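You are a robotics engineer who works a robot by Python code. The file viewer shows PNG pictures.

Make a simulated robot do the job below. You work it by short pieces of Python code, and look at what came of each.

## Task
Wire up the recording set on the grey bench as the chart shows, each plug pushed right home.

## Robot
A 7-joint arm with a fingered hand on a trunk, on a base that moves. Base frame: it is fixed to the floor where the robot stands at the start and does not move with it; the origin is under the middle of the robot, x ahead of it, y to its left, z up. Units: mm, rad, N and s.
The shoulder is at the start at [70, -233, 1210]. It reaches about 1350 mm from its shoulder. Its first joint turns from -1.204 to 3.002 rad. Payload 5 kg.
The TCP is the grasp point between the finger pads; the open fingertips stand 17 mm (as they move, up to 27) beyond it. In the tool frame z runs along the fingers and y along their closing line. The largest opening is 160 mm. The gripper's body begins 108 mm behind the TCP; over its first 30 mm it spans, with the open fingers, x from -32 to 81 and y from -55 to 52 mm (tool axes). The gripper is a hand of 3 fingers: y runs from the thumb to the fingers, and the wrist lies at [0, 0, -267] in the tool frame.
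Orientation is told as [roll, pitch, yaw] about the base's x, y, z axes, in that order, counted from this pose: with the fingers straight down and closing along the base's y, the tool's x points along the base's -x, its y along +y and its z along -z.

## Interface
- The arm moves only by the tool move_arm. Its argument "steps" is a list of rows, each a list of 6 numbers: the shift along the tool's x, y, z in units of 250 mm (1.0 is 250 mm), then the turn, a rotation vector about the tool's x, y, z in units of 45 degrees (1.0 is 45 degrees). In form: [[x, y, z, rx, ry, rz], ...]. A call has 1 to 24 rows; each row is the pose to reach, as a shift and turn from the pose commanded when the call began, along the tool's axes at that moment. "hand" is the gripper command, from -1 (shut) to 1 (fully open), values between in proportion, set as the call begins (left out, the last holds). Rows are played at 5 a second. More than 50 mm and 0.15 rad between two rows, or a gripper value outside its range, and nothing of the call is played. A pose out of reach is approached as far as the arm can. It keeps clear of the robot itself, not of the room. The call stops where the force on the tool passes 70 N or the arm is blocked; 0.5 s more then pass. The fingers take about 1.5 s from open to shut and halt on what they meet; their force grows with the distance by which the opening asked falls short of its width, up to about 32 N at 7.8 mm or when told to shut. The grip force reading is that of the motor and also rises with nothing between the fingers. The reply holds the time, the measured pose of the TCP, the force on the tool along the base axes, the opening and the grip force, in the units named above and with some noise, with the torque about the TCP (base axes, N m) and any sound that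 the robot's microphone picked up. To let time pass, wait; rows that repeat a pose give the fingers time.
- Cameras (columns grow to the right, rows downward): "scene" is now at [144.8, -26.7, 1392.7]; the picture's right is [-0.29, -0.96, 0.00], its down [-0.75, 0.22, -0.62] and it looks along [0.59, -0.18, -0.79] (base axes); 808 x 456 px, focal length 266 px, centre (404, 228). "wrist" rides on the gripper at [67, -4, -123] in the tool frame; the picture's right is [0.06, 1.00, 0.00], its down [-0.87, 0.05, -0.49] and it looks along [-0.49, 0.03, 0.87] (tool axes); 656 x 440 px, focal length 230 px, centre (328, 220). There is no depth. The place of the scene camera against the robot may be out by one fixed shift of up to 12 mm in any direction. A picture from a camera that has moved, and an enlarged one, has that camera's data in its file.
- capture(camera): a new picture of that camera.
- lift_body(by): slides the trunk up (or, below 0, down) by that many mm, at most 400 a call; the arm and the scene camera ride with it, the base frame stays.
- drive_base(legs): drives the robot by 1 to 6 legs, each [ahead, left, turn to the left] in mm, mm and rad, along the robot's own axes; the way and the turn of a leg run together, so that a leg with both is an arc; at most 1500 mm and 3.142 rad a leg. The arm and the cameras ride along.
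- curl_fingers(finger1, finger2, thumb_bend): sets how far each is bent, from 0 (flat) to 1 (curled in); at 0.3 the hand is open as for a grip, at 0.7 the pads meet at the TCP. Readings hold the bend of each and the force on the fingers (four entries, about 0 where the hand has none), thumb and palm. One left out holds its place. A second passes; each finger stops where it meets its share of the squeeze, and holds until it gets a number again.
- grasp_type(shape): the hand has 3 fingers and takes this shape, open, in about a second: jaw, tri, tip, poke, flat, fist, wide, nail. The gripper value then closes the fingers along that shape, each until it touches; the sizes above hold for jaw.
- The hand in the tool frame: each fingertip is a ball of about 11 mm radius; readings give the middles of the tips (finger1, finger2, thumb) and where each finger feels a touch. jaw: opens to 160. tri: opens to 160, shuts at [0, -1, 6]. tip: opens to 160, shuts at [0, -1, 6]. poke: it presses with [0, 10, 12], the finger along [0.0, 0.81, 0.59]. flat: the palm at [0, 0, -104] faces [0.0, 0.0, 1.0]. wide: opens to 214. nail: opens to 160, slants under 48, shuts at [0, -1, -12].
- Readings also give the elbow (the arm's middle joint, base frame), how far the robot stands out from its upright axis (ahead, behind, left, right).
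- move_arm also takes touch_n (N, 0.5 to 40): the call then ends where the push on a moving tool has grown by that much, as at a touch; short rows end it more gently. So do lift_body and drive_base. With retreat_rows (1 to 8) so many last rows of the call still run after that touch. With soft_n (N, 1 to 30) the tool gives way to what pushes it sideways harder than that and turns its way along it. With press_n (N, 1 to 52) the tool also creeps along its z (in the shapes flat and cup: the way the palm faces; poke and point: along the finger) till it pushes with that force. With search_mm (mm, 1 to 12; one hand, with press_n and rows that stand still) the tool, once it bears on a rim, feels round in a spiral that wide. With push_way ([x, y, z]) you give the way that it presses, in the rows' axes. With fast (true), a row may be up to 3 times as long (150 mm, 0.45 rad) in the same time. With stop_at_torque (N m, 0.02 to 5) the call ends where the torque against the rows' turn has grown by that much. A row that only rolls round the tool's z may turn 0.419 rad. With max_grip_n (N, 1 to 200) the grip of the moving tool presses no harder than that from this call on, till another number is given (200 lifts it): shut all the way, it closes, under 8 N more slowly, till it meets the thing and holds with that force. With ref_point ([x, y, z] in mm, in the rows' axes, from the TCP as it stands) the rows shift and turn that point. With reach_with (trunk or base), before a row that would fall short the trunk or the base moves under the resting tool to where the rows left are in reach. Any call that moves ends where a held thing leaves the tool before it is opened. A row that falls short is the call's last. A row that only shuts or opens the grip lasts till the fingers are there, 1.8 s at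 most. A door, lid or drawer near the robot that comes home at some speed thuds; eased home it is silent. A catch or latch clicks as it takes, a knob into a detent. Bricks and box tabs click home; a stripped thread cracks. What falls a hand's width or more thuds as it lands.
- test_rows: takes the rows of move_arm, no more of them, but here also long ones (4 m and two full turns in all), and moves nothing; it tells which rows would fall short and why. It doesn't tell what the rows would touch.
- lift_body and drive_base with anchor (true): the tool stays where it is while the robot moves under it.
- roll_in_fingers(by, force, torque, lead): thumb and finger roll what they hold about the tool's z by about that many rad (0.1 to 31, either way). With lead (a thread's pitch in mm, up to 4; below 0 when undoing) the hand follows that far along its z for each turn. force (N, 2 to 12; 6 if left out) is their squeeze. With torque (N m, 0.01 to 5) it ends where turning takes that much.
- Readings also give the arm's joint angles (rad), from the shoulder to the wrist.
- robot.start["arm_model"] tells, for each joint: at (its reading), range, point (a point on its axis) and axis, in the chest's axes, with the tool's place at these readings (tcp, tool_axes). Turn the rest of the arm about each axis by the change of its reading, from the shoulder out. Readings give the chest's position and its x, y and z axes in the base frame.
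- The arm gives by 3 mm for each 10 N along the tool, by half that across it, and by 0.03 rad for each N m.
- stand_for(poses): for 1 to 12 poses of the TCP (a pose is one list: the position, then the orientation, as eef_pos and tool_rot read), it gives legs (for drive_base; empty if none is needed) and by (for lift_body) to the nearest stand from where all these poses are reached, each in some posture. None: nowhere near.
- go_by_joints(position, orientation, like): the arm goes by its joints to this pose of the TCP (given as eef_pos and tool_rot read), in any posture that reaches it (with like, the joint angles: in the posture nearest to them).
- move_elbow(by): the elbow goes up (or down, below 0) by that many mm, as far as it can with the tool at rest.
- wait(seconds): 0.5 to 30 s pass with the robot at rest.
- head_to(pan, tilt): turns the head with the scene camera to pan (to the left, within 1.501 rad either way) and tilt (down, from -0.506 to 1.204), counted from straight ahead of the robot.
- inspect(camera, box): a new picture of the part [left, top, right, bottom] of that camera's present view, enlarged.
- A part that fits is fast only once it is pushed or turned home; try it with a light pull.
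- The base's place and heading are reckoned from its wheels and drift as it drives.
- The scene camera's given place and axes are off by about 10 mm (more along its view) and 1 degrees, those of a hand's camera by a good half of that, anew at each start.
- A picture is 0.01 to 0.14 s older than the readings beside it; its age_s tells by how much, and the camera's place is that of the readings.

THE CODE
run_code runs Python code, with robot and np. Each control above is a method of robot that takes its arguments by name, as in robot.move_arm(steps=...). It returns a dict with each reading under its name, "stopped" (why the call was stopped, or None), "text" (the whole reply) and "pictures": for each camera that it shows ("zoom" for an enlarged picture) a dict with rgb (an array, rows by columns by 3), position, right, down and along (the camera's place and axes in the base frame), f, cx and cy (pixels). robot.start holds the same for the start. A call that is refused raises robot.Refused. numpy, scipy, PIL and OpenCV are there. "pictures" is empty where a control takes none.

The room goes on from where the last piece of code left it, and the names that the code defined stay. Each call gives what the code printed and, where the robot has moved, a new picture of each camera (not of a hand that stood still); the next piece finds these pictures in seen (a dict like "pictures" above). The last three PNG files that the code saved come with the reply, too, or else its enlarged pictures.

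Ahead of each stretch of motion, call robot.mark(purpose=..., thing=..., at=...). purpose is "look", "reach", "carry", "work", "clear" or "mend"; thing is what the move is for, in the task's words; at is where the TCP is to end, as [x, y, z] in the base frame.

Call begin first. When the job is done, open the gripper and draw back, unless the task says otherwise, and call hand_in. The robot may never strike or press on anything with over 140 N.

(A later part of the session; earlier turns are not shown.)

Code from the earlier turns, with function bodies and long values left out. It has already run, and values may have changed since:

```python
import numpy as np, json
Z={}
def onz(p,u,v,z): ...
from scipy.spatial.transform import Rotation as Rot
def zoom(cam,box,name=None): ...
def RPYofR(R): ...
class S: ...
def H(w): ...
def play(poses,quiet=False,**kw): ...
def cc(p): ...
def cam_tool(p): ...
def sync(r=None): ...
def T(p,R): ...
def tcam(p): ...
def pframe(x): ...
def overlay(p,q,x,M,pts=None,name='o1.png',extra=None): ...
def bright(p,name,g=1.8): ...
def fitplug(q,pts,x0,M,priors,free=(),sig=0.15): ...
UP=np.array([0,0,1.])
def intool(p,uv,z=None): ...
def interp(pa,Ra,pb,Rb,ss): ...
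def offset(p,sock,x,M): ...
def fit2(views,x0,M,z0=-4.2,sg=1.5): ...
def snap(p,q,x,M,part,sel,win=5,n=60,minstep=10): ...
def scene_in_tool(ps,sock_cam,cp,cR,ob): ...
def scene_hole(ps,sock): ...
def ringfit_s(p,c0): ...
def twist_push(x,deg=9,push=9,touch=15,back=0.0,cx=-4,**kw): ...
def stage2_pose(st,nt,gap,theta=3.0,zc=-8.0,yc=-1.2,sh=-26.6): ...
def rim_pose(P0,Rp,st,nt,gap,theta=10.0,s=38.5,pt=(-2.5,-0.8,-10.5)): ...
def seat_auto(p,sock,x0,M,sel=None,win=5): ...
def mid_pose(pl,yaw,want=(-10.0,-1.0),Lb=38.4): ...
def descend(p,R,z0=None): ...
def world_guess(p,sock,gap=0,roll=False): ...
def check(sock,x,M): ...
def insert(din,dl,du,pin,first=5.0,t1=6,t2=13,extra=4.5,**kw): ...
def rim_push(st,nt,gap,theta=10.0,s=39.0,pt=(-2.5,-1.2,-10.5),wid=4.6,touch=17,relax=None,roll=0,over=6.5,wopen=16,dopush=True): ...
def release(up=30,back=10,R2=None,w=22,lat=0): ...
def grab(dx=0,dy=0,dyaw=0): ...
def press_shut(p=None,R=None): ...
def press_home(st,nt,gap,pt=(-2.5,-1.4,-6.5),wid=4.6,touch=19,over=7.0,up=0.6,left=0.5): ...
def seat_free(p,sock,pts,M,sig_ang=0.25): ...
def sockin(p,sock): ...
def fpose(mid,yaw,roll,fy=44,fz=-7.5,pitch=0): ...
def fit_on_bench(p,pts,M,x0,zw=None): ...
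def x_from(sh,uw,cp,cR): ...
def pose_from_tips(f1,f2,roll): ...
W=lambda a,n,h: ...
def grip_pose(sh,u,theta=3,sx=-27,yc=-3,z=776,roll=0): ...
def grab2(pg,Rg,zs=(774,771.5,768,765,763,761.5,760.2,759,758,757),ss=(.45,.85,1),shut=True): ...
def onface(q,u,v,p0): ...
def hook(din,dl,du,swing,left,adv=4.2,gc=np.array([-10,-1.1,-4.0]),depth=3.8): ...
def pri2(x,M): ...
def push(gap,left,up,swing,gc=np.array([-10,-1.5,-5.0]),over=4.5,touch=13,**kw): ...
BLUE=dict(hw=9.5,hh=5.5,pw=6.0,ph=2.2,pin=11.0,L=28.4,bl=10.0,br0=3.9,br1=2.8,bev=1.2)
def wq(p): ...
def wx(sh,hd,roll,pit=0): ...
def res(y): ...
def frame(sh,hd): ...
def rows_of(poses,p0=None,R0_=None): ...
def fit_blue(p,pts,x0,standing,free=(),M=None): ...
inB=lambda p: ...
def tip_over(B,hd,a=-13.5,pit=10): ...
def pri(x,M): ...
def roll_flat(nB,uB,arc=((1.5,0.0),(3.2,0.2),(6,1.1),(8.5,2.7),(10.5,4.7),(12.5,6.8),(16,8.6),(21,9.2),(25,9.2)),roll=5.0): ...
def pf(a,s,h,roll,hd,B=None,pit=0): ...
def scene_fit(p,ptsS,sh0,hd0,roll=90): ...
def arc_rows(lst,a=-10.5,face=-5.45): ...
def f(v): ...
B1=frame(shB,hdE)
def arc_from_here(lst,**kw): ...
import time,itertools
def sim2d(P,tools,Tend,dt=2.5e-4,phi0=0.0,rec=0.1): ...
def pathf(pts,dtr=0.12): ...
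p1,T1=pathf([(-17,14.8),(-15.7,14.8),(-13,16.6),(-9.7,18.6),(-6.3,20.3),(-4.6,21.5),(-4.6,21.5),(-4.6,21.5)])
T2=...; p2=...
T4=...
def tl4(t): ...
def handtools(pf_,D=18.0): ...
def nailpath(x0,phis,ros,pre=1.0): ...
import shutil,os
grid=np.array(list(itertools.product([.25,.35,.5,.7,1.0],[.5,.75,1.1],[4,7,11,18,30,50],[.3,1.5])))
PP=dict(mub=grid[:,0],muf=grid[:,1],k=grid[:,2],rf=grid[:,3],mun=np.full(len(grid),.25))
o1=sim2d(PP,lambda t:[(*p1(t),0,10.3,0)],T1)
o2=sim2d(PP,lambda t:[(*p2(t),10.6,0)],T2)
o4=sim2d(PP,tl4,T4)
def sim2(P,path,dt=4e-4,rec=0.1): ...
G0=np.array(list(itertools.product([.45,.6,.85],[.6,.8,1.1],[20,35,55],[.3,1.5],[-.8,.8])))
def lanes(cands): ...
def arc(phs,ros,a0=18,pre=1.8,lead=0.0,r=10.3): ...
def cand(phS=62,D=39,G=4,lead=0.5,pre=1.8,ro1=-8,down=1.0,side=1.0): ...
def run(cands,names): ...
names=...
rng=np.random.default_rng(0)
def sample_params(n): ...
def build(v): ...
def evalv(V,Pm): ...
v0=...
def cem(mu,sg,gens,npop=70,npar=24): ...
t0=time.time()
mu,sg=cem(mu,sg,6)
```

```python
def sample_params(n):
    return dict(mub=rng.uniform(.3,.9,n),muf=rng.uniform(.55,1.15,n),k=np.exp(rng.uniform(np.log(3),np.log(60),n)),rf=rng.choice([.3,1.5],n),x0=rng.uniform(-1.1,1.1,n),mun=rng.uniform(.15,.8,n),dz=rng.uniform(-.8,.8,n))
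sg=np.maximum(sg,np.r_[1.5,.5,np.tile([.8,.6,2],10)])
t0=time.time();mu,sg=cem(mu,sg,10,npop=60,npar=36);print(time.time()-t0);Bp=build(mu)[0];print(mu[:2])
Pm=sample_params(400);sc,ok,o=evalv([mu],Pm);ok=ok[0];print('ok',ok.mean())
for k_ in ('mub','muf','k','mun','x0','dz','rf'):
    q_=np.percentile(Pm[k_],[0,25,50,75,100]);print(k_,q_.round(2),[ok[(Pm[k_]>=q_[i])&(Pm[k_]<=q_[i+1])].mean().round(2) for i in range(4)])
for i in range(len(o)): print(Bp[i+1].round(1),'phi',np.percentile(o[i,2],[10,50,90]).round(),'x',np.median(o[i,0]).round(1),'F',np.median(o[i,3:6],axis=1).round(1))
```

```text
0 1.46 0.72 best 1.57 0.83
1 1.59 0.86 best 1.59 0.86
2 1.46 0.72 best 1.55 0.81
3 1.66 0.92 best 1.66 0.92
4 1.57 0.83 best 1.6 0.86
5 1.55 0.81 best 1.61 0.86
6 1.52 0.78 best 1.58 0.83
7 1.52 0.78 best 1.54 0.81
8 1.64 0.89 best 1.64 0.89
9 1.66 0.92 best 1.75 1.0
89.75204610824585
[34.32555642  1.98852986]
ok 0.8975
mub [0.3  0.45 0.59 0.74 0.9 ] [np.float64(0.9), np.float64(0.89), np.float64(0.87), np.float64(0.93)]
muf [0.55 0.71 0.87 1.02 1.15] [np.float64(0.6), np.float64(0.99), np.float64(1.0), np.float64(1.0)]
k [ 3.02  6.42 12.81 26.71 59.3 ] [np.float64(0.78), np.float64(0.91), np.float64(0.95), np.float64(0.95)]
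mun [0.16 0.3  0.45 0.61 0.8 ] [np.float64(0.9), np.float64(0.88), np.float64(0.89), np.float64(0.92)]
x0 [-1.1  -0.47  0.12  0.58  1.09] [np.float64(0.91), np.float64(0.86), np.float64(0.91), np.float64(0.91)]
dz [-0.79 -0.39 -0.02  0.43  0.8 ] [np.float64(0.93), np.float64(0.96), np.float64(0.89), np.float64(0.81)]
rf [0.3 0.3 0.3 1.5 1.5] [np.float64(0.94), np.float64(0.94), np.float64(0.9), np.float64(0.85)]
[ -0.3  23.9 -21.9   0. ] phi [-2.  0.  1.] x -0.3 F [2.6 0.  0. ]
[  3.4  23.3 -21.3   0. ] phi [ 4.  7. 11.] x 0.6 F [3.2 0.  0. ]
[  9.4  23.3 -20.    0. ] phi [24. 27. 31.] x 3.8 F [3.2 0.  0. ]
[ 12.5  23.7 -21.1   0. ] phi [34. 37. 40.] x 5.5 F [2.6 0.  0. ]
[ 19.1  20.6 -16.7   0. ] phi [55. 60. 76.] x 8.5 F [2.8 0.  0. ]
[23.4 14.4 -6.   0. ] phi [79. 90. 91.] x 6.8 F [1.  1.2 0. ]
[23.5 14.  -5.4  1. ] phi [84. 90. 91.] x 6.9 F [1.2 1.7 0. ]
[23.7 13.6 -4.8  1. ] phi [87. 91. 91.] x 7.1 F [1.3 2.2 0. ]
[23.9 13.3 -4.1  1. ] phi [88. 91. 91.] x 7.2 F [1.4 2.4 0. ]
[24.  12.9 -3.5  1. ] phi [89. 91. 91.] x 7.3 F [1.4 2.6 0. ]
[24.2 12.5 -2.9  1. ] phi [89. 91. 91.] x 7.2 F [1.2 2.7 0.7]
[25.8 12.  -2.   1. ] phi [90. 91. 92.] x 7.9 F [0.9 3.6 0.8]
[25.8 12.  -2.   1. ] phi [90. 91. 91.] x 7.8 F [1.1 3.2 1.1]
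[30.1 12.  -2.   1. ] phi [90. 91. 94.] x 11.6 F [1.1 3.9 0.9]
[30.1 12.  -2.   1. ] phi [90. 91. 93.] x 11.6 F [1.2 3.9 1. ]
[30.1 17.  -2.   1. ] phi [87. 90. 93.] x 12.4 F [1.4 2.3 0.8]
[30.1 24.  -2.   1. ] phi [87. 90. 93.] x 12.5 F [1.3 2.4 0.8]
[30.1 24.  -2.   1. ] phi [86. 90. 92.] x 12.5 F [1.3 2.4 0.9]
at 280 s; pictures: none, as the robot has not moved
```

```python
def sim3(P,path,geo,dt=5e-4,dtr=0.12):
    """presser = tip 0 (far side), support = tip 1. path rows: presser centre t,h, hand turn ro (cw deg), shut"""
    n=len(P['mub']);m=0.02;W=0.008*9.81;I=m*(10.9**2+16.4**2)/12*1e-6;mt=0.03
    x=np.zeros(n)+P['x0'];ph=np.zeros(n);rf=P['rf'];hx=5.45-rf;hy=8.2-rf;y=hy+rf;D=P['D']
    vx=np.zeros(n);vy=np.zeros(n);w=np.zeros(n);sp=np.zeros((9,n));out=[];cl=np.zeros((2,n));tp=None;tv=np.zeros((2,2,n));Fl=np.zeros((2,n))
    for i in range(int((len(path)-1)*dtr/dt)):
        t=i*dt;k=int(t/dtr);f=t/dtr-k;a,b,ro,sh=path[k]*(1-f)+path[k+1]*f;ro=np.radians(ro);cr,sr=np.cos(ro),np.sin(ro)
        o=lambda u,v:(u*cr+v*sr,-u*sr+v*cr)
        for j in range(2): cl[j]=np.minimum(np.maximum(cl[j]+(sh>0.5)*np.minimum(np.maximum(1-Fl[j]/P['G'],-1),1)*14*dt,0),(D-15)/2)
        e0=o(-cl[0],0);e1=o(-D+cl[1],geo['dz']);nom=np.array([[a+e0[0],b+e0[1]],[a+e1[0],b+e1[1]]])
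        if tp is None: tp=nom.copy();pro=ro;pn=nom
        c,s=np.cos(ph),np.sin(ph);Fx=-0.0004*vx;Fy=-W*np.ones(n);Tq=-W*(P['k']*ph+P['t0']*np.tanh(ph*12)*c)-1.0*W*w;wr=(ro-pro)/dt;TF=np.zeros((2,2,n))
        def add(j,px,py,nx,ny,pen,uvx,uvy,mu,kn,cd):
            nonlocal Fx,Fy,Tq
            rx,ry=px-x,py-y;dvx=vx+w*ry-uvx;dvy=vy-w*rx-uvy
            on=pen>0;N=on*np.maximum(kn*pen-cd*(dvx*nx+dvy*ny)*np.minimum(1,pen/0.004),0)
            vt=dvx*ny-dvy*nx;L=mu*N;sp[j]=np.minimum(np.maximum(on*(sp[j]+vt*dt),-L/kn),L/kn);Ft=-np.minimum(np.maximum(kn*sp[j]+cd*.5*vt,-L),L)
            fx,fy=N*nx+Ft*ny,N*ny-Ft*nx;Fx=Fx+fx;Fy=Fy+fy;Tq=Tq+fx*ry-fy*rx;return fx,fy
        for j,(a_,b_) in enumerate(((1,-1),(-1,-1),(1,1))):
            cx=x+a_*hx*c+b_*hy*s;cy=y-a_*hx*s+b_*hy*c
            add(j,cx,cy-rf,0.,1.,rf-cy,0,0,P['mub'],6.,0.005)
        for j in range(2):
            for kind in range(2):
                if kind: na=np.radians(geo['na'][j]+P['dn']);rn=geo['rn'][j]-.5;u_,v_=o((-1,1)[j]*rn*np.sin(na),-rn*np.cos(na));r=.5;TF[j,1]+=6*np.maximum(0,.5-tp[j,1]-v_)
                else: u_=v_=0;r=geo['r'][j];TF[j,1]+=6*np.maximum(0,r-tp[j,1])
                tx,ty=tp[j,0]+u_,tp[j,1]+v_;dx,dy=tx-x,ty-y
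                lx=dx*c-dy*s;ly=dx*s+dy*c;ex=lx-np.minimum(np.maximum(lx,-hx),hx);ey=ly-np.minimum(np.maximum(ly,-hy),hy);d=np.hypot(ex,ey)
                if kind: ins=d<1e-6;sx=hx-abs(lx)<hy-abs(ly);ex=np.where(ins,sx*np.sign(lx),ex);ey=np.where(ins,~sx*np.sign(ly),ey);dn=np.where(ins,1,d);d=np.where(ins,-np.minimum(hx-abs(lx),hy-abs(ly)),d)
                else: dn=np.maximum(d,1e-6)
                ux,uy=ex/dn,ey/dn;nx=-(ux*c+uy*s);ny=-(-ux*s+uy*c);pen=r+rf-d;px=tx+nx*(r-pen);py=ty+ny*(r-pen)
                fx,fy=add(4+2*j+kind,px,py,nx,ny,pen,tv[j,0]+wr*(py-tp[j,1]),tv[j,1]-wr*(px-tp[j,0]),P['mun'] if kind else P['muf'],6. if kind else 4.,0.004)
                TF[j,0]-=fx;TF[j,1]-=fy
        de=nom-tp;nv=(nom-pn)/dt;Fl[0]=-de[0,0]*geo['kx'][0];Fl[1]=de[1,0]*geo['kx'][1]
        for j in range(2):
            tv[j,0]+=(TF[j,0]+geo['kx'][j]*de[j,0]+0.015*(nv[j,0]-tv[j,0]))/mt*1e3*dt;tv[j,1]+=(TF[j,1]+geo['ky'][j]*de[j,1]+0.015*(nv[j,1]-tv[j,1]))/mt*1e3*dt
        tp=tp+tv*dt;pro=ro;pn=nom
        vx=vx+Fx/m*1e3*dt;vy=vy+Fy/m*1e3*dt;w=w+Tq*1e-3/I*dt;x=x+vx*dt;y=y+vy*dt;ph=ph+w*dt
        if i%int(round(dtr/dt))==int(round(dtr/dt))-1: out.append(np.vstack([x,y,np.degrees(ph),np.hypot(*TF[0]),np.hypot(*TF[1]),0*x]))
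    return np.array(out)
GEO=dict(F=dict(r=(10.3,10.8),na=(8,-1),rn=(12.8,13.6),dz=1.2,kx=(.7,1.2),ky=(1.1,1.6)),
         T=dict(r=(10.8,10.3),na=(-1,8),rn=(13.6,12.8),dz=-1.2,kx=(1.2,.9),ky=(1.6,1.3)),
         NF=dict(r=(10.3,10.8),na=(35,32),rn=(12.8,13.6),dz=1.5,kx=(.7,1.2),ky=(1.1,1.6)))
def sample_params(n):
    kk=rng.random(n)<.5
    return dict(mub=rng.uniform(.3,.85,n),muf=rng.uniform(.58,1.1,n),k=np.where(kk,np.exp(rng.uniform(np.log(6),np.log(55),n)),2.0),t0=np.where(kk,0,rng.uniform(3,12,n)),rf=rng.choice([.3,1.5],n),x0=rng.uniform(-1,1,n),mun=rng.uniform(.15,.8,n),dz=rng.uniform(-.6,.6,n),dn=rng.uniform(-5,5,n))
def build(v,geo=None):
    geo=geo or CG;D,G=np.clip(v[0],17,50),np.clip(v[1],2.5,6);K=v[2:].reshape(-1,3).copy()
    K[:,1]=np.maximum(K[:,1],geo['rn'][0]*np.cos(np.radians(geo['na'][0]))-1)
    K[:,2]=np.clip(K[:,2],np.maximum(geo.get('rmin',-32),np.degrees(np.arcsin(np.clip((geo['rn'][1]*np.cos(np.radians(geo['na'][1]+12))-.7-geo['dz']-K[:,1])/D,-1,1)))),30)
    B=[[K[0,0],max(K[0,1]+2,30.5),K[0,2],0]]+[[*k,0] for k in K[:6]]
    for f in (.25,.5,.75,1): B.append([*(K[5]+(K[6]-K[5])*f),1])
    B+=[[*k,1] for k in K[7:]];e=B[-1];B+=[[e[0],e[1]+5,e[2],1],[e[0],e[1]+12,e[2],1],[e[0],e[1]+12,e[2],1]]
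    return np.array(B),D,G
def evalv(V,Pm):
    n=len(Pm['mub']);C=[build(v) for v in V];P={k:np.tile(a,len(V)) for k,a in Pm.items()}
    P['D']=np.repeat([c[1] for c in C],n);P['G']=np.repeat([c[2] for c in C],n)
    path=np.concatenate([np.repeat(c[0][:,:,None],n,2) for c in C],2);path[:,1]+=P['dz']
    o=sim3(P,path,CG);rel=o[-1,2]-path[-1,2];held=o[-1,1]>11
    ok=held&(rel>62)&(rel<115);cp_=lambda a,mx:np.clip(np.where(a>120,0,a),0,mx)/mx
    sc=ok*1.0+0.15*cp_(o[3,2],45)+0.25*cp_(o[5,2],80)+0.25*cp_(o[9,2],85)+0.25*cp_(o[12,2],88)-0.03*np.clip(o[:,3:5].max((0,1))-8,0,20)
    return np.nan_to_num(sc).reshape(len(V),n).mean(1),ok.reshape(len(V),n),o
OPT={}
for nm in ('F','T'):
    CG=GEO[nm];v0=np.r_[36,3.5,np.array([(2.5,25.3,-22),(6,25.3,-22),(10.5,24.7,-21),(14.5,23.5,-19),(19,21,-15),(23.4,16,-7),(24,14.5,-4),(25.5,13,-2),(26,12.5,-1),(26.5,12.3,-1)]).ravel()]
    t0=time.time();OPT[nm]=cem(v0,np.r_[3,.7,np.tile([1.5,1.0,4],10)],8,npop=60,npar=28);print(nm,time.time()-t0,OPT[nm][0][:2].round(1));print(build(OPT[nm][0])[0][:14,:3].round(1).tolist())
```

```text
0 1.71 0.86 best 1.71 0.86
1 1.58 0.75 best 1.68 0.82
2 1.45 0.64 best 1.67 0.89
3 1.76 0.89 best 1.85 0.96
4 1.83 0.96 best 1.86 0.96
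5 1.8 0.93 best 1.83 0.96
6 1.72 0.86 best 1.87 1.0
7 1.8 0.93 best 1.86 1.0
F 52.447521686553955 [34.4  3.5]
[[3.2, 30.5, -20.6], [3.2, 23.6, -20.6], [8.3, 23.8, -21.0], [10.8, 22.5, -18.7], [14.1, 21.7, -17.4], [20.0, 19.1, -12.9], [23.6, 13.0, -2.6], [23.7, 12.8, -2.2], [23.8, 12.5, -1.8], [24.0, 12.3, -1.4], [24.1, 12.1, -1.0], [26.6, 11.7, -0.4], [25.7, 11.7, -0.4], [27.6, 11.7, -0.4]]
0 1.81 0.96 best 1.82 0.96
1 1.77 0.89 best 1.86 1.0
2 1.8 0.93 best 1.84 0.96
3 1.84 0.96 best 1.9 1.0
4 1.88 1.0 best 1.9 1.0
5 1.85 0.96 best 1.89 1.0
6 1.89 1.0 best 1.9 1.0
7 1.9 1.0 best 1.9 1.0
T 50.87194538116455 [34.7  3.2]
[[2.9, 30.5, -19.1], [2.9, 23.9, -19.1], [7.5, 23.7, -18.8], [12.3, 22.5, -16.7], [16.7, 22.0, -15.9], [19.6, 18.4, -9.8], [24.8, 12.7, -0.2], [24.8, 12.8, -0.4], [24.8, 12.8, -0.5], [24.8, 12.9, -0.6], [24.8, 13.0, -0.8], [26.5, 12.6, -0.1], [26.8, 12.6, -0.1], [27.3, 12.6, -0.1]]
at 280 s; pictures: none, as the robot has not moved
```

```python
def evalB(Bs,Pm,Ds,G=3.5):
    n=len(Pm['mub']);P={k:np.tile(a,len(Bs)) for k,a in Pm.items()};P['D']=np.repeat(Ds,n).astype(float);P['G']=np.full(n*len(Bs),G)
    path=np.concatenate([np.repeat(B[:,:,None],n,2) for B in Bs],2);path[:,1]+=P['dz']
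    o=sim3(P,path,CG);rel=o[-1,2]-path[-1,2];ok=(o[-1,1]>11)&(rel>62)&(rel<115);return ok.reshape(len(Bs),n),o
CG=GEO['F'];Pm=sample_params(250)
def mk(K,ish):
    B=[[K[0][0],30.5,K[0][2],0]]+[[*k,float(i>=ish)] for i,k in enumerate(K)];e=B[-1]
    return np.array(B+[[e[0],e[1]+5,e[2],1],[e[0],e[1]+12,e[2],1],[e[0],e[1]+12,e[2],1]],float)
K1=[(3.0,23.7,-21),(7.5,23.7,-21),(11,22.8,-19),(14.3,21.7,-17.4),(17.3,20.5,-15.2),(20,19,-12.9),(21.3,17.3,-10),(22.5,15.4,-6.8),(23.6,13.4,-3.2),(24.3,12.2,-1.2),(25.5,11.8,-.5),(26,11.8,-.5),(26,11.8,-.5)]
names=[(D,ish) for D in (33,34.5,37.5) for ish in (6,9)]
ok,o=evalB([mk(K1,ish) for D,ish in names],Pm,[D for D,ish in names])
for nm,k_ in zip(names,ok): print(nm,k_.mean().round(2))
i0=2;s=slice(i0*250,(i0+1)*250);B=mk(K1,6)
for i in range(len(o)): print(B[i+1].round(1),'phi',np.percentile(o[i,2,s],[10,50,90]).round(),'x',np.median(o[i,0,s]).round(1),'F',np.median(o[i,3:5,s],axis=1).round(1))
for k_ in ('mub','muf','k','mun','x0','dz','dn'):
    q_=np.percentile(Pm[k_],[0,25,50,75,100]);print(k_,q_.round(2),[float(ok[i0][(Pm[k_]>=q_[i])&(Pm[k_]<=q_[i+1])].mean().round(2)) for i in range(4)])
```

```text
(33, 6) 0.28
(33, 9) 0.95
(34.5, 6) 0.47
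(34.5, 9) 0.95
(37.5, 6) 0.75
(37.5, 9) 0.85
[  3.   23.7 -21.    0. ] phi [1. 1. 3.] x -0.0 F [2.9 1. ]
[  7.5  23.7 -21.    0. ] phi [13. 15. 21.] x 2.0 F [2.4 0.4]
[ 11.   22.8 -19.    0. ] phi [25. 27. 30.] x 3.9 F [2.7 0.3]
[ 14.3  21.7 -17.4   0. ] phi [37. 39. 40.] x 5.8 F [2.9 0.6]
[ 17.3  20.5 -15.2   0. ] phi [48. 49. 51.] x 7.4 F [2.9 0.7]
[ 20.   19.  -12.9   0. ] phi [58. 60. 76.] x 8.6 F [2.6 1.1]
[ 21.3  17.3 -10.    1. ] phi [63. 67. 85.] x 8.5 F [2.6 1.3]
[22.5 15.4 -6.8  1. ] phi [69. 81. 89.] x 7.5 F [2.2 1.9]
[23.6 13.4 -3.2  1. ] phi [75. 88. 90.] x 8.0 F [2.8 2.9]
[24.3 12.2 -1.2  1. ] phi [80. 89. 91.] x 8.2 F [3.2 3.7]
[25.5 11.8 -0.5  1. ] phi [87. 90. 92.] x 8.4 F [3.  4.6]
[26.  11.8 -0.5  1. ] phi [88. 90. 92.] x 8.5 F [3.1 4.8]
[26.  11.8 -0.5  1. ] phi [88. 90. 91.] x 8.4 F [3.3 4.7]
[26.  16.8 -0.5  1. ] phi [70. 83. 95.] x 9.1 F [3.1 3.1]
[26.  23.8 -0.5  1. ] phi [28. 82. 94.] x 8.3 F [1.1 1. ]
[26.  23.8 -0.5  1. ] phi [30. 82. 94.] x 8.3 F [1.8 1.7]
mub [0.3  0.45 0.61 0.71 0.85] [0.22, 0.53, 0.63, 0.51]
muf [0.58 0.71 0.83 0.95 1.1 ] [0.06, 0.48, 0.61, 0.73]
k [ 2.    2.    2.   17.75 52.92] [0.54, 0.54, 0.52, 0.32]
mun [0.15 0.31 0.48 0.64 0.8 ] [0.44, 0.4, 0.48, 0.56]
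x0 [-0.99 -0.48  0.03  0.5   1.  ] [0.33, 0.5, 0.56, 0.49]
dz [-0.6  -0.31 -0.    0.31  0.59] [0.56, 0.48, 0.35, 0.49]
dn [-4.96 -2.29  0.1   2.51  4.98] [0.62, 0.48, 0.5, 0.29]
at 280 s; pictures: none, as the robot has not moved
```

```python
pts=dict(body=[(324,175),(321,205),(322,265),(323,328),(332,338),(372,338),(381,330),(384,265),(385,205),(383,175)],pin=[(340,345),(340,366),(351,374),(362,366),(363,345)],boot=[(337,126),(334,150),(333,172),(371,145),(374,172),(348,120)])
cp,cR=cam_tool(Z['g1']);x0=np.r_[cR.T@(B1(0,-7,8.2)-cp),0,0,np.pi/2+0.05]
shF,hdF,xF,_=fit_blue(Z['g1'],pts,x0,True)
ptsS=dict(body=[(300,262),(301,295),(307,305),(352,345),(400,384),(414,381),(445,318),(441,305),(392,263),(342,224),(328,227),(313,243)],pin=[(421,376),(447,397),(461,397),(470,380),(470,357),(463,345),(441,326)],boot=[(275,226),(286,215),(303,222),(288,255),(298,265)])
yS=scene_fit(Z['g1s'],ptsS,shF,hdF)
shB=np.r_[(2*shF[:2]+yS[:2])/3,768];hdE=(hdF+yS[2])/2;B1=frame(shB,hdE);uB=B1(1,0,0)-B1(0,0,0);nB=B1(0,1,0)-B1(0,0,0)
print('red',[inB(onz(cc(Z['g1']),*p,762.2)) for p in [(415,3),(470,42),(540,72),(610,86)]])
f2=np.array([-14.9,16.9,6.4])
robot.mark(purpose='work',thing='blue lead plug, rolled flat to match the slot',at=[float(v) for v in pf(-9,-26,12,0,hdE)[0]])
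pg,Rg=T(*pf(-9.2,-3.4,32,20,hdE))
ip=interp(S.p,S.R,pg,Rg,(.2,.45,.7,.9,1));ip=[(p_+UP*z_,R_) for (p_,R_),z_ in zip(ip,(1.5,2.5,2.5,1,0))]
r=play(ip,hand=H(14))
sync();cp,cR=cam_tool(S.w);print('tips',[inB(cp+cR@np.array(t)) for t in S.last['fingertips']],S.dp)
zoom('wrist',[290,155,380,255],'g1');bright(Z['g1'],'g1.png',1.6)
```

```text
shoulder [ 483.4 -156.4  766.9] hdg 210.0 cost 8.6 tool [-25.7   6.7  33. ] [-4.4 -0.4 93.1] {}
[ 484.2 -156.   209.6] 15.1
red [array([-56.8,  -9.7,   2.2]), array([-50.5, -19.1,   2.2]), array([-45.4, -31.1,   2.2]), array([-43. , -43. ,   2.2])]
stopped: None
t=281.0; eef_pos=[498.0, -131.5, 792.0]; tool_rot=[0.346, 0.003, -2.622]; wrist_force=[-1.1, 0.3, 0.3]; ft_torque=[0.03, -0.03, 0.02]; width=13.7; gripper_force=0.0; finger forces=[0.0, 0.0, 0.1, 0.0, 0.0, 0.0]; fingertips=[[14.6, 17.6, 5.3], [-15.1, 17.3, 6.5], [-0.6, -19.4, 5.0]]; joint angles=[1.95, 0.208, -2.211, 2.419, -1.276, -0.141, -1.567]; elbow=[595.9, -318.7, 1393.8]
cmd [ 498.4 -130.7  791.8] [ 1.9920e+01  6.0000e-02 -1.5022e+02] meas-cmd [-0.4 -0.8  0.2] [ 0.14 -0.06 -0.01]
EXTRA ["joints allow a turn about the tool's z of: [4.538, -1.396]"]
tips [array([-38.5,  -3.9,  33.7]), array([-8.8, -4. , 32.5]), array([-23.3,  31. ,  21.4])] [ 1.16612653  1.03482645 -0.92059846]
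at 281 s; pictures: scene, wrist, o1.png, o2.png, g1.png
```

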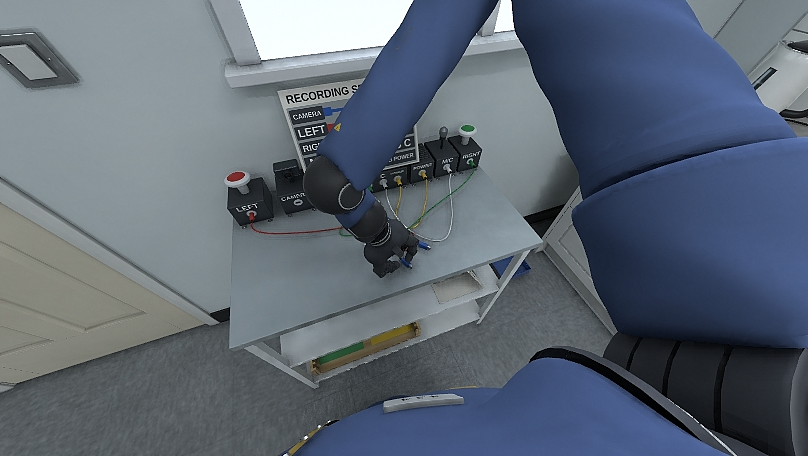

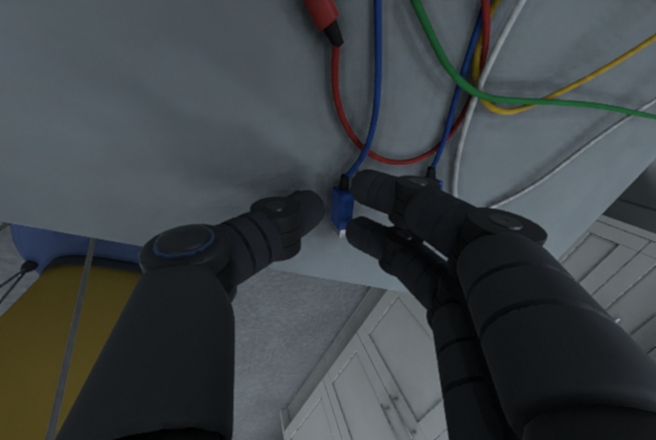

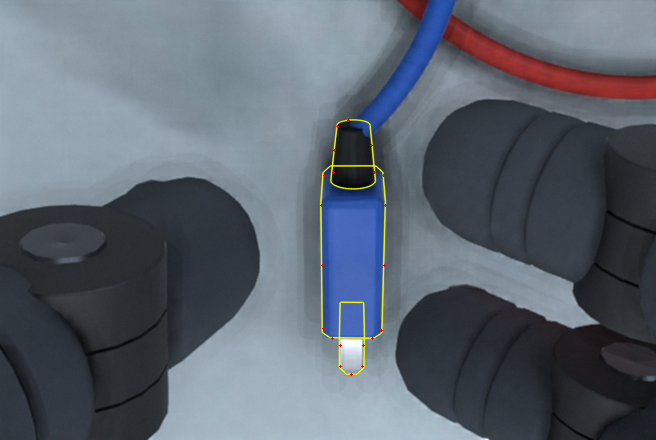

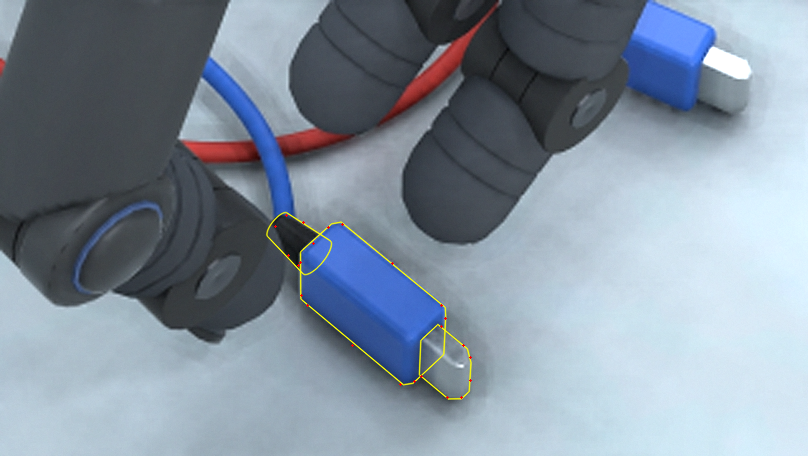

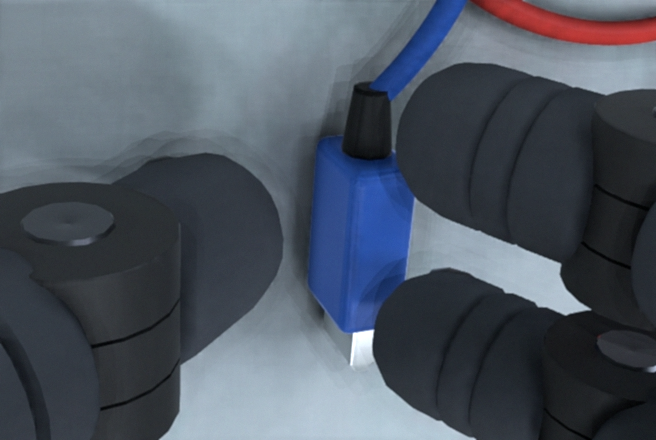

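```python
pts=dict(body=[(319,143),(314,195),(308,255),(308,280),(322,305),(340,329),(355,332),(372,329),(405,275),(409,240),(412,208),(330,136)],pin=[(324,318),(338,348),(353,367),(368,364)],boot=[(353,88),(347,115),(342,145),(390,105),(391,135),(366,82)])
cp,cR=cam_tool(Z['g1']);x0=np.r_[cR.T@(B1(0,0,8.2)-cp),0,0,np.pi/2-0.35]
shF,hdF,xF,_=fit_blue(Z['g1'],pts,x0,True)
c_,u_,n_,w_=pframe(xF);fb=np.array([-15,17.1,6.4]);e=fb-c_
print('finger2 in plug axes: along, height, side',(e@u_).round(1),(e@n_+8.2).round(1),(e@w_).round(1),inB(frame(shF,hdF)(-9,0,8)))
ds=-3.4-e@w_;print('shift toward thumb',ds)
Pc=S.p+nB*ds;Rp=S.R.copy();h0=e@n_+8.2
r=play([(Pc-UP*(h0-h_),Rp) for h_ in (30,28,26.8,25.8,24.9,24.1,23.4)],touch_n=2.2)
sync();cp,cR=cam_tool(S.w);print('tips',[inB(cp+cR@np.array(t)) for t in S.last['fingertips']],S.dp)
zoom('scene',[390,243,425,273],'g1s');bright(Z['g1s'],'g1s.png',1.3)
```

```text
shoulder [ 484.6 -156.4  768. ] hdg 210.5 cost 5.5 tool [-23.2   5.8  28.4] [-0.5  0.7 70.3] {}
finger2 in plug axes: along, height, side -8.3 32.6 -3.3 [-9.8 -0.5  8. ]
shift toward thumb -0.07128671217988192
stopped: stopped in row 4: the force on the tool changed by as much as was asked; the commanded pose now lies on the row's line, as far along as the tool got
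t=282.3; eef_pos=[496.7, -132.0, 787.9]; tool_rot=[0.346, 0.002, -2.621]; wrist_force=[-0.1, -0.1, 0.7]; ft_torque=[-0.02, 0.03, -0.03]; width=13.9; gripper_force=0.1; finger forces=[0.0, 0.8, 0.0, 0.0, 0.0, 0.0]; fingertips=[[14.6, 17.6, 5.3], [-15.1, 18.7, 6.5], [-0.6, -19.4, 5.0]]; joint angles=[1.939, 0.204, -2.217, 2.414, -1.276, -0.152, -1.567]; elbow=[598.1, -318.6, 1384.7]
cmd [ 496.7 -132.   787.9] [ 1.9820e+01  1.1000e-01 -1.5017e+02] meas-cmd [0. 0. 0.] [0. 0. 0.]
EXTRA ['touch: [-, [-15.6, 14.6, 16.8], -]', "joints allow a turn about the tool's z of: [4.538, -1.396]", "stopped in row 4: the force on the tool changed by as much as was asked; the commanded pose now lies on the row's line, as far along as the tool got"]
tips [array([-38.9,  -3.9,  26.5]), array([-9.2, -5.3, 25.8]), array([-23.7,  31. ,  14.2])] [-0.83091785 -0.36892581  2.35907411]
at 282 s; pictures: scene, wrist, o1.png, g1s.png
```

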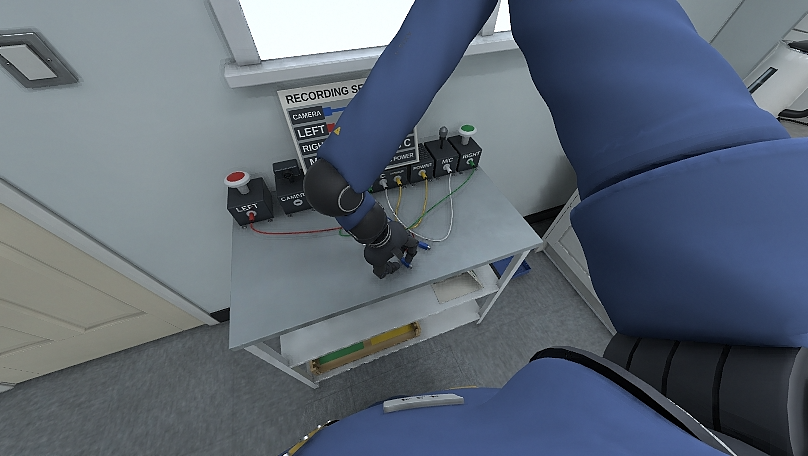

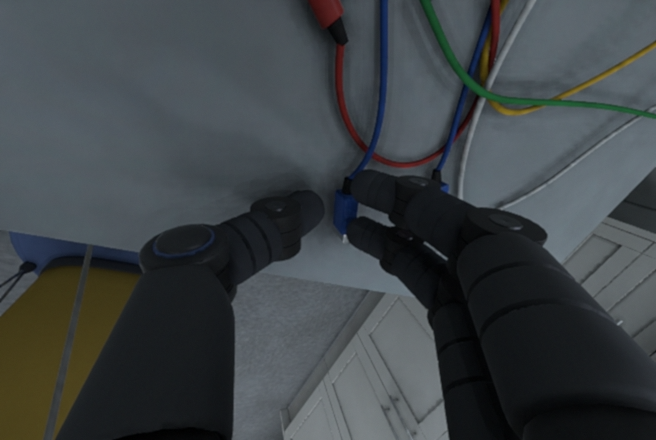

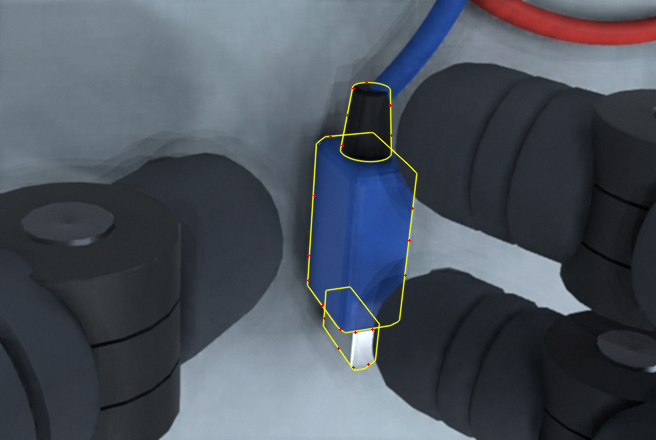

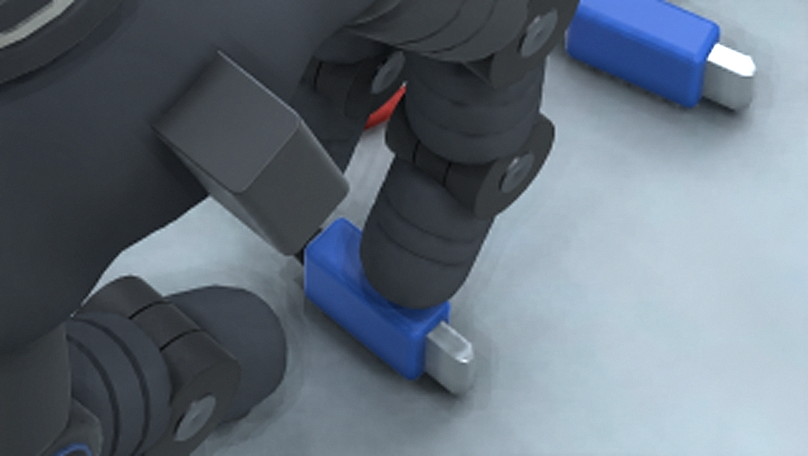

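```python
import inspect as _ins, time
print([k for k in vars(S)])
print(S.p, RPYofR(S.R))
p=robot.capture(camera='wrist')
print({k:v for k,v in p.items() if k not in('pictures',)})
```

```text
['__module__', '__firstlineno__', '__static_attributes__', '__dict__', '__weakref__', '__doc__', 'p', 'R', 'last', 'w', 'cp', 'cR', 'dp', 'dR', 'thing']
[ 496.7 -132.   787.9] [ 3.460e-01  2.000e-03 -2.621e+00]
{'stopped': None, 'text': 'taken', 'taken': ''}
at 282 s; pictures: none, as the robot has not moved
```

```python
from PIL import Image
p=robot.capture(camera='wrist')['pictures']['wrist']
Image.fromarray(p['rgb']).resize((1312,880)).save('w.png')
z=zoom('wrist',[270,170,400,290],'z1')
```

```text
at 282 s; pictures: w.png, z1.png
```

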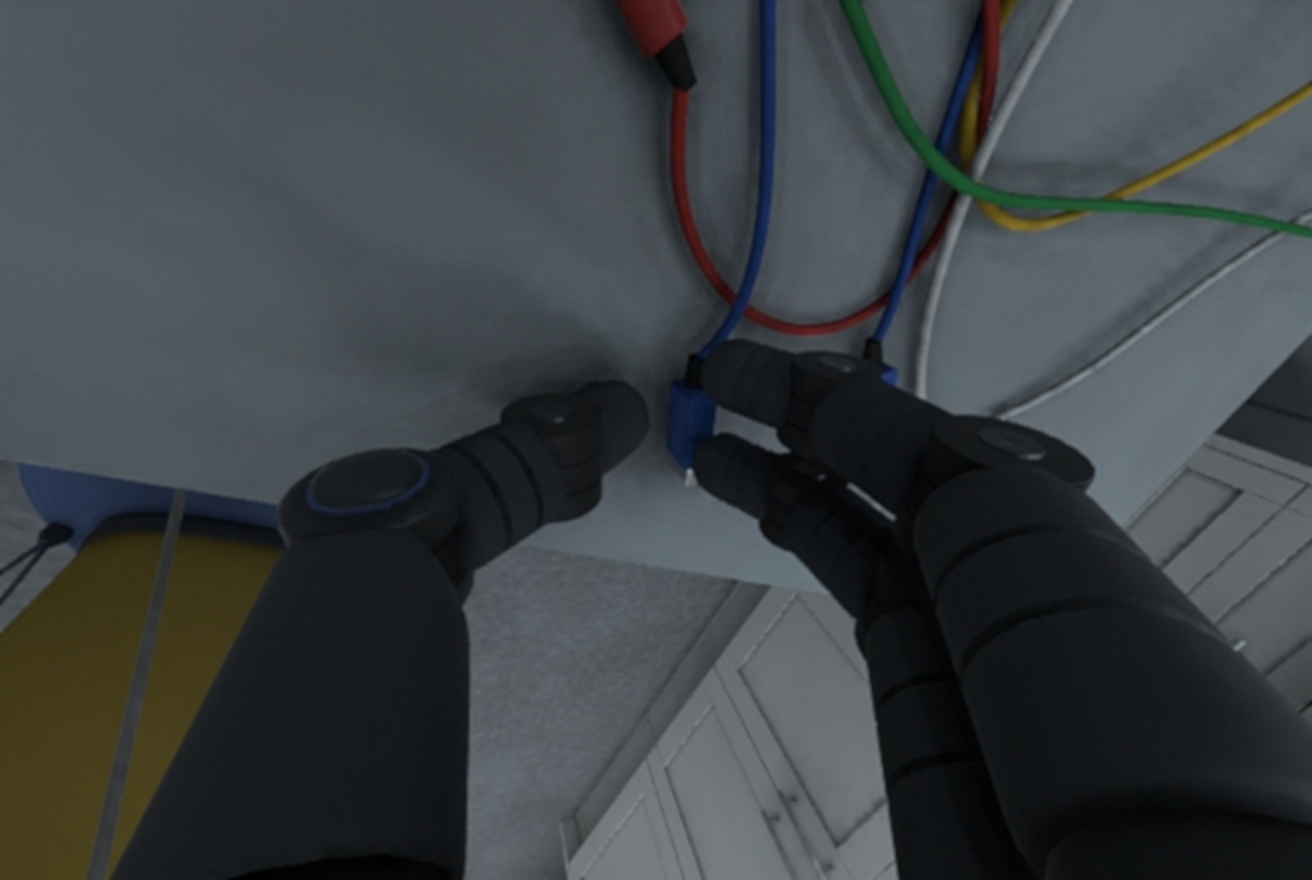

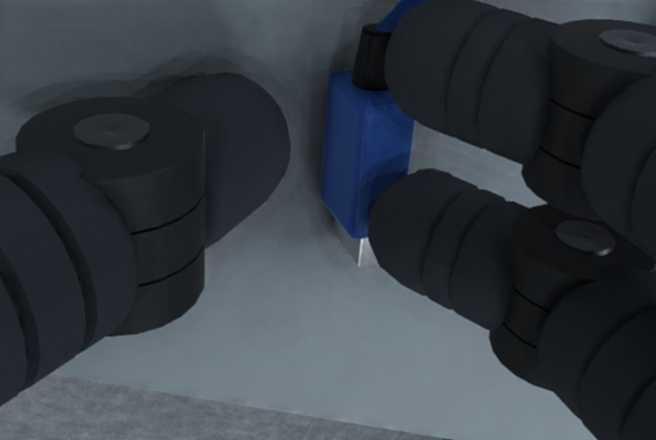

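```python
Rt=Rot.from_rotvec(uB*np.radians(-5)).as_matrix()@S.R
print(np.degrees(RPYofR(S.R)),np.degrees(RPYofR(Rt)))
sg=1 if RPYofR(Rt)[0]<RPYofR(S.R)[0] else -1
print(sg)
A0=(S.p.copy(),S.R.copy())
ARC=[(-0.2,-2.3,0.5),(2,-2.3,.5),(4.1,-2.3,0.5),(5.9,-2.7,-.2),(7.6,-3.2,-1),(9.3,-3.7,-1.8),(10.9,-4.3,-2.6),(12.4,-4.9,-3.7),(13.9,-5.5,-4.8)]
robot.mark(purpose='work',thing='blue lead plug',at=[float(v) for v in S.p-nB*14+UP*-4])
r=arc_from_here([(a,b,sg*c) for a,b,c in ARC],touch_n=9)
print(r['text'])
z=zoom('wrist',[270,170,400,290],'z1');bright(z,'z1.png',1.6)
```

```text
[ 1.98243397e+01  1.14591559e-01 -1.50172238e+02] [ 1.48243298e+01  1.15832893e-01 -1.50182299e+02]
1
stopped: None
t=284.6; eef_pos=[503.8, -142.4, 783.8]; tool_rot=[0.271, 0.004, -2.619]; wrist_force=[0.2, 0.2, 1.2]; ft_torque=[-0.01, 0.01, 0.03]; width=13.5; gripper_force=0.1; finger forces=[0.0, 0.2, 0.0, 0.0, 0.8, 0.0]; fingertips=[[14.6, 17.6, 5.3], [-15.3, 16.8, 6.6], [-0.4, -17.1, 5.9]]; joint angles=[1.937, 0.309, -2.22, 2.41, -1.23, -0.168, -1.681]; elbow=[586.1, -374.8, 1380.4]
cmd [ 503.6 -144.1  784. ] [ 1.5020e+01  1.2000e-01 -1.5018e+02] meas-cmd [ 0.2  1.7 -0.2] [-0.38 -0.35  0.12]
EXTRA ['touch: [-, [-13.8, 8.7, 11.8], [-1.4, -21.1, 18.9]]', "joints allow a turn about the tool's z of: [4.712, -1.222]"]
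t: 284.6
eef_pos: [503.8, -142.4, 783.8]
tool_rot: [0.271, 0.004, -2.619]
wrist_force: [0.2, 0.2, 1.2]
ft_torque: [-0.01, 0.01, 0.03]
width: 13.5
gripper_force: 0.1
shape: jaw
bend: [0.67, 0.67, 0.66]
finger forces: [0.0, 0.2, 0.0, 0.0, 0.8, 0.0]
fingertips: [[14.6, 17.6, 5.3], [-15.3, 16.8, 6.6], [-0.4, -17.1, 5.9]]
touch: [-, [-13.8, 8.7, 11.8], [-1.4, -21.1, 18.9]]
joint angles: [1.937, 0.309, -2.22, 2.41, -1.23, -0.168, -1.681]
elbow: [586.1, -374.8, 1380.4]
joints allow a turn about the tool's z of: [4.712, -1.222]
trunk travel left (down, up): [-598.0, 342.0]
robot x, y, heading: [-0.4, 1.5, -0.003]
stands out: [676.0, 280.0, 280.0, 478.0]
chest position: [5.0, -2.9, 1206.1]
chest axes: [[1.0, 0.0002, -0.0042], [-0.0002, 1.0, 0.003], [0.0042, -0.003, 1.0]]
head pan, tilt: [-0.29, 0.899]
at 285 s; pictures: scene, wrist, z1.png
```

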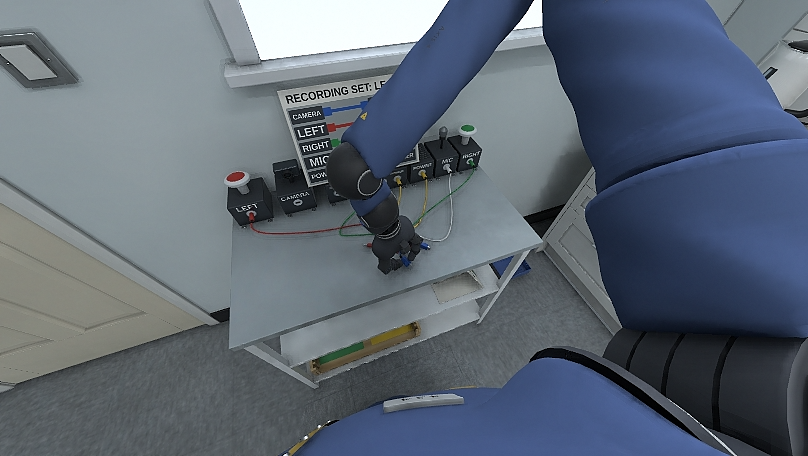

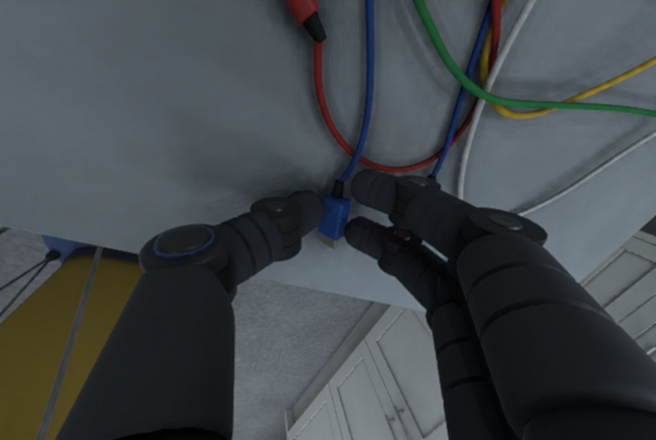

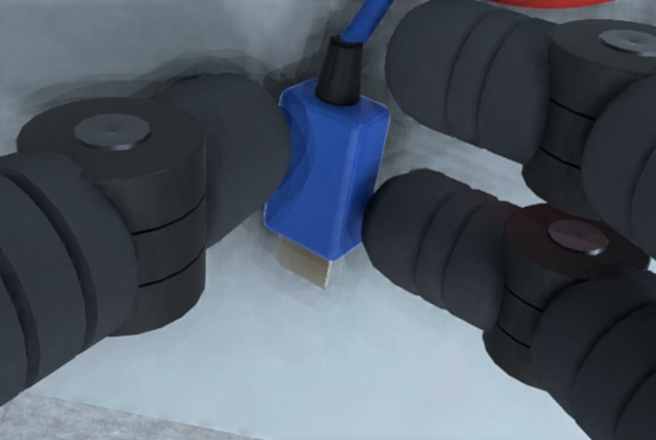

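```python
print(sync())
def fit_rolled(p,pts,x0,M=BLUE,verbose=True):
    q=tcam(p);cp,cR=cam_tool(p)
    def pri(x,M):
        c,u,n,w=pframe(x);zw=760+abs((cR@n)[2])*M['hw']+abs((cR@w)[2])*M['hh']-0.4*abs(2*(cR@n)[2]*(cR@w)[2])
        return [((cp+cR@c)[2]-zw)/0.8,((cR@u)[2])/0.03]
    x,M2,c=fitplug(q,pts,x0,M,pri);overlay(p,q,x,M2,pts);c_,u,n,w=pframe(x)
    sh=cp+cR@c_;uw=cR@u;hd=np.degrees(np.arctan2(uw[1],uw[0]))%360
    if verbose: print('shoulder',sh.round(1),'hdg',round(hd,1),'cost',round(c,1),'tool',x[:3].round(1),np.degrees(x[3:]).round(1),'wide axis tilt from level',np.degrees(np.arcsin((cR@n)[2])).round(1))
    return sh,hd,x
pts=dict(body=np.array([(281,93),(290,85),(310,79),(365,98),(385,106),(390,117),(385,145),(375,190),(357,245),(333,258),(300,247),(270,232),(265,220)],float),pin=np.array([(278,245),(277,258),(300,273),(326,288),(331,275)],float))
for r0 in (-0.7,0,0.7):
    sh,hd,x=fit_rolled(Z['z1'],pts,np.r_[-22,0,14,0,0,r0])
```

```text
(array([ 503.9, -142.7,  782.6]), array([ 1.5370e+01, -9.0000e-02, -1.5009e+02]))
shoulder [ 486.7 -154.9  770.7] hdg 206.7 cost 64.6 tool [-20.9  -1.3  12.1] [  3.6   1.1 -17.1] wide axis tilt from level -1.7
shoulder [ 487.4 -154.1  771.6] hdg 207.7 cost 64.9 tool [-19.9  -1.4  11.1] [ 3.7  5.3 -5. ] wide axis tilt from level 10.4
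shoulder [ 486.4 -154.7  770.4] hdg 206.0 cost 24.8 tool [-21.   -1.7  12.3] [ 4.6  2.  40.9] wide axis tilt from level 56.2
at 285 s; pictures: o1.png
```

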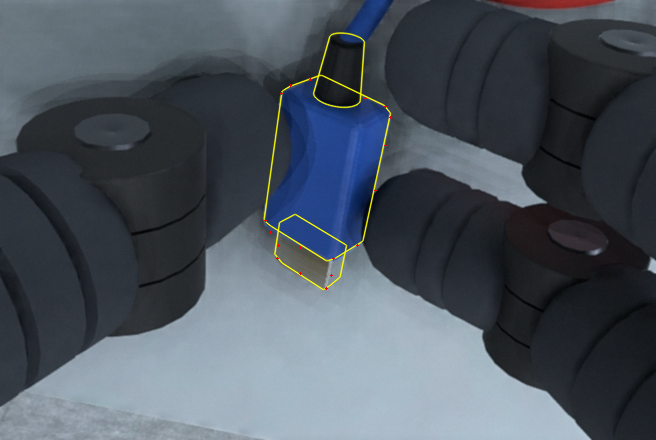

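```python
print(GEO)
cp,cR=S.cp,S.cR
for nm,v in dict(f2=[-15.3,16.8,6.6],t2=[-13.8,8.7,11.8],th=[-.4,-17.1,5.9],tt=[-1.4,-21.1,18.9],sh=x[:3]).items():
    print(nm,inB(cp+cR@np.array(v)).round(1))
```

```text
{'F': {'r': (10.3, 10.8), 'na': (8, -1), 'rn': (12.8, 13.6), 'dz': 1.2, 'kx': (0.7, 1.2), 'ky': (1.1, 1.6)}, 'T': {'r': (10.8, 10.3), 'na': (-1, 8), 'rn': (13.6, 12.8), 'dz': -1.2, 'kx': (1.2, 0.9), 'ky': (1.6, 1.3)}, 'NF': {'r': (10.3, 10.8), 'na': (35, 32), 'rn': (12.8, 13.6), 'dz': 1.5, 'kx': (0.7, 1.2), 'ky': (1.1, 1.6)}}
f2 [ -9.  -16.2  20.7]
t2 [-10.5  -9.8  13.6]
th [-23.8  16.7  12.4]
tt [-22.8  17.1  -1.2]
sh [-3.2  0.1 10.3]
at 285 s; pictures: none, as the robot has not moved
```

```python
z0=dict(Z['z1']);
for k in ('position','right','down','along'): z0[k]=p[k]
pts0=dict(body=np.array([(330,76),(345,70),(326,120),(322,160),(322,195),(337,214),(353,233),(364,238),(413,128),(410,160)],float),pin=np.array([(336,232),(347,250),(358,265),(364,262)],float))
sh0,hd0,x0_,_=fit_blue(z0,pts0,np.r_[-22,3,16,0,0,1.2],True)
cp0,cR0=cam_tool(p)
print('before: plug',inB(sh0).round(1),'f2',inB(cp0+cR0@np.array([-15.1,18.7,6.5])).round(1),'touch',inB(cp0+cR0@np.array([-15.6,14.6,16.8])).round(1),'th',inB(cp0+cR0@np.array([-.6,-19.4,5])).round(1))
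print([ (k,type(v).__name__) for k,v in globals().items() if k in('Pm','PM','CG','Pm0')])
print(CG)
try:
    print({k:(np.round(np.min(v),2),np.round(np.max(v),2),len(v)) for k,v in Pm.items()})
except Exception as e: print(e)
```

```text
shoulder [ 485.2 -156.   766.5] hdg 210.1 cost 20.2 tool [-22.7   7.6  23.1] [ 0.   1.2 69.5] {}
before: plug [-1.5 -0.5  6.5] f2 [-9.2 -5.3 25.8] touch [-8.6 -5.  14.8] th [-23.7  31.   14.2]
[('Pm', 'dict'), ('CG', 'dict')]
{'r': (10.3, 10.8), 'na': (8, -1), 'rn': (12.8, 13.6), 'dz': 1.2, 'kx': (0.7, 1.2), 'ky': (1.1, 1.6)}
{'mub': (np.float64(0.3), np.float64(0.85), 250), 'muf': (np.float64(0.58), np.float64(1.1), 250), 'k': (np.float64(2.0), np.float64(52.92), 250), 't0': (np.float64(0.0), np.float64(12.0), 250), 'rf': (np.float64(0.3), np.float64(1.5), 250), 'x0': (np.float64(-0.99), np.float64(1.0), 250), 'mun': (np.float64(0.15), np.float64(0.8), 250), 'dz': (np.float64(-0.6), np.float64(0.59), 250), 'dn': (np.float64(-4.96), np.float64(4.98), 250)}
at 285 s; pictures: o1.png
```

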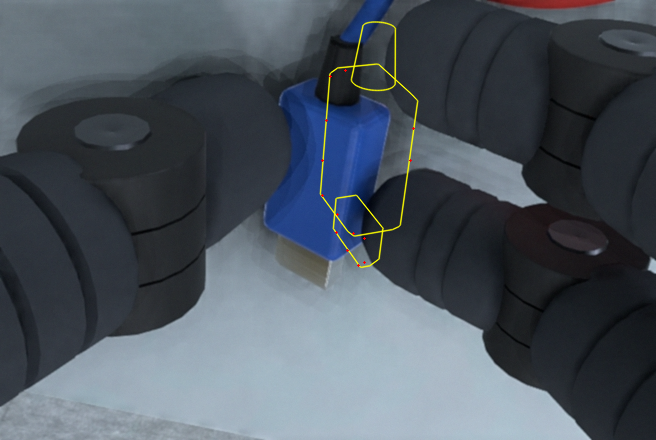

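```python
rng=np.random.default_rng(1)
def ens(n):
    return dict(mub=rng.uniform(.2,.9,n),muf=rng.uniform(.5,1.1,n),k=np.exp(rng.uniform(np.log(1),np.log(55),n)),t0=rng.uniform(0,12,n)*(rng.random(n)<.6),rf=rng.uniform(.2,1.5,n),x0=rng.uniform(-.3,1.5,n),mun=rng.uniform(.15,.8,n),dz=rng.uniform(-.8,.8,n),dn=rng.uniform(-5,5,n))
n=3000;E=ens(n);E['D']=np.full(n,35.);E['G']=np.full(n,3.5)
# nominal finger centre path as played (end measured: t 16.2, h 20.7)
base=np.array([[3.9,27.5,20,0],[3.9,25.9,20,0]]+[[3.9+a*0.89,25.7+b*0.9,20+c,0] for a,b,c in ARC]+[[16.2,20.7,15.3,0]]*3,float)
path=np.repeat(base[:,:,None],n,2);path[:,1]+=E['dz']
t0=time.time();o=sim3(E,path,CG);print(time.time()-t0)
fx,fy,fp,F0,F1=o[-1,:5]
print('phi pct',np.percentile(fp,[5,25,50,75,95]).round(1),'x',np.percentile(fx,[5,25,50,75,95]).round(1),'F',np.percentile(F0,[5,50,95]).round(2),np.percentile(F1,[5,50,95]).round(2))
m=(abs(fx+0.1)<1.5)&(abs(fp-36)<6)&(F0<0.8)
print(m.sum())
for k in E: print(k,np.percentile(E[k][m],[5,50,95]).round(2) if m.any() else None)
print(o[:,:5,m].mean(2).round(1))
```

```text
9.475334644317627
phi pct [-0.   0.6 51.4 62.8 90. ] x [-10.8  -4.2   3.6   9.3  10.7] F [0.   0.72 6.86] [0. 0. 0.]
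5
mub [0.55 0.6  0.71]
muf [0.64 0.95 1.05]
k [ 6.83 25.71 50.57]
t0 [ 0.    5.02 10.73]
rf [0.31 0.76 1.27]
x0 [-0.26 -0.12  1.18]
mun [0.17 0.19 0.22]
dz [-0.52 -0.09  0.64]
dn [-4.42 -3.98 -2.33]
D [35. 35. 35.]
G [3.5 3.5 3.5]
[[ 0.2  8.  -0.4  2.   0. ]
 [ 0.1  7.9 -1.3  3.9  0. ]
 [ 0.5  7.9  1.6  3.8  0. ]
 [ 0.7  7.9  2.8  3.8  0. ]
 [ 1.1  7.9  5.3  4.1  0. ]
 [ 2.1  8.3 12.7  4.5  0. ]
 [ 3.5  8.6 22.3  4.6  0. ]
 [ 5.   8.8 31.8  4.5  0. ]
 [ 6.2  8.8 42.4  3.7  0. ]
 [ 2.8  9.2 43.8  0.9  0. ]
 [ 1.1  9.4 37.5  0.4  0. ]
 [ 1.   9.4 36.9  0.4  0. ]
 [ 0.9  9.4 36.1  0.4  0. ]]
at 285 s; pictures: none, as the robot has not moved
```

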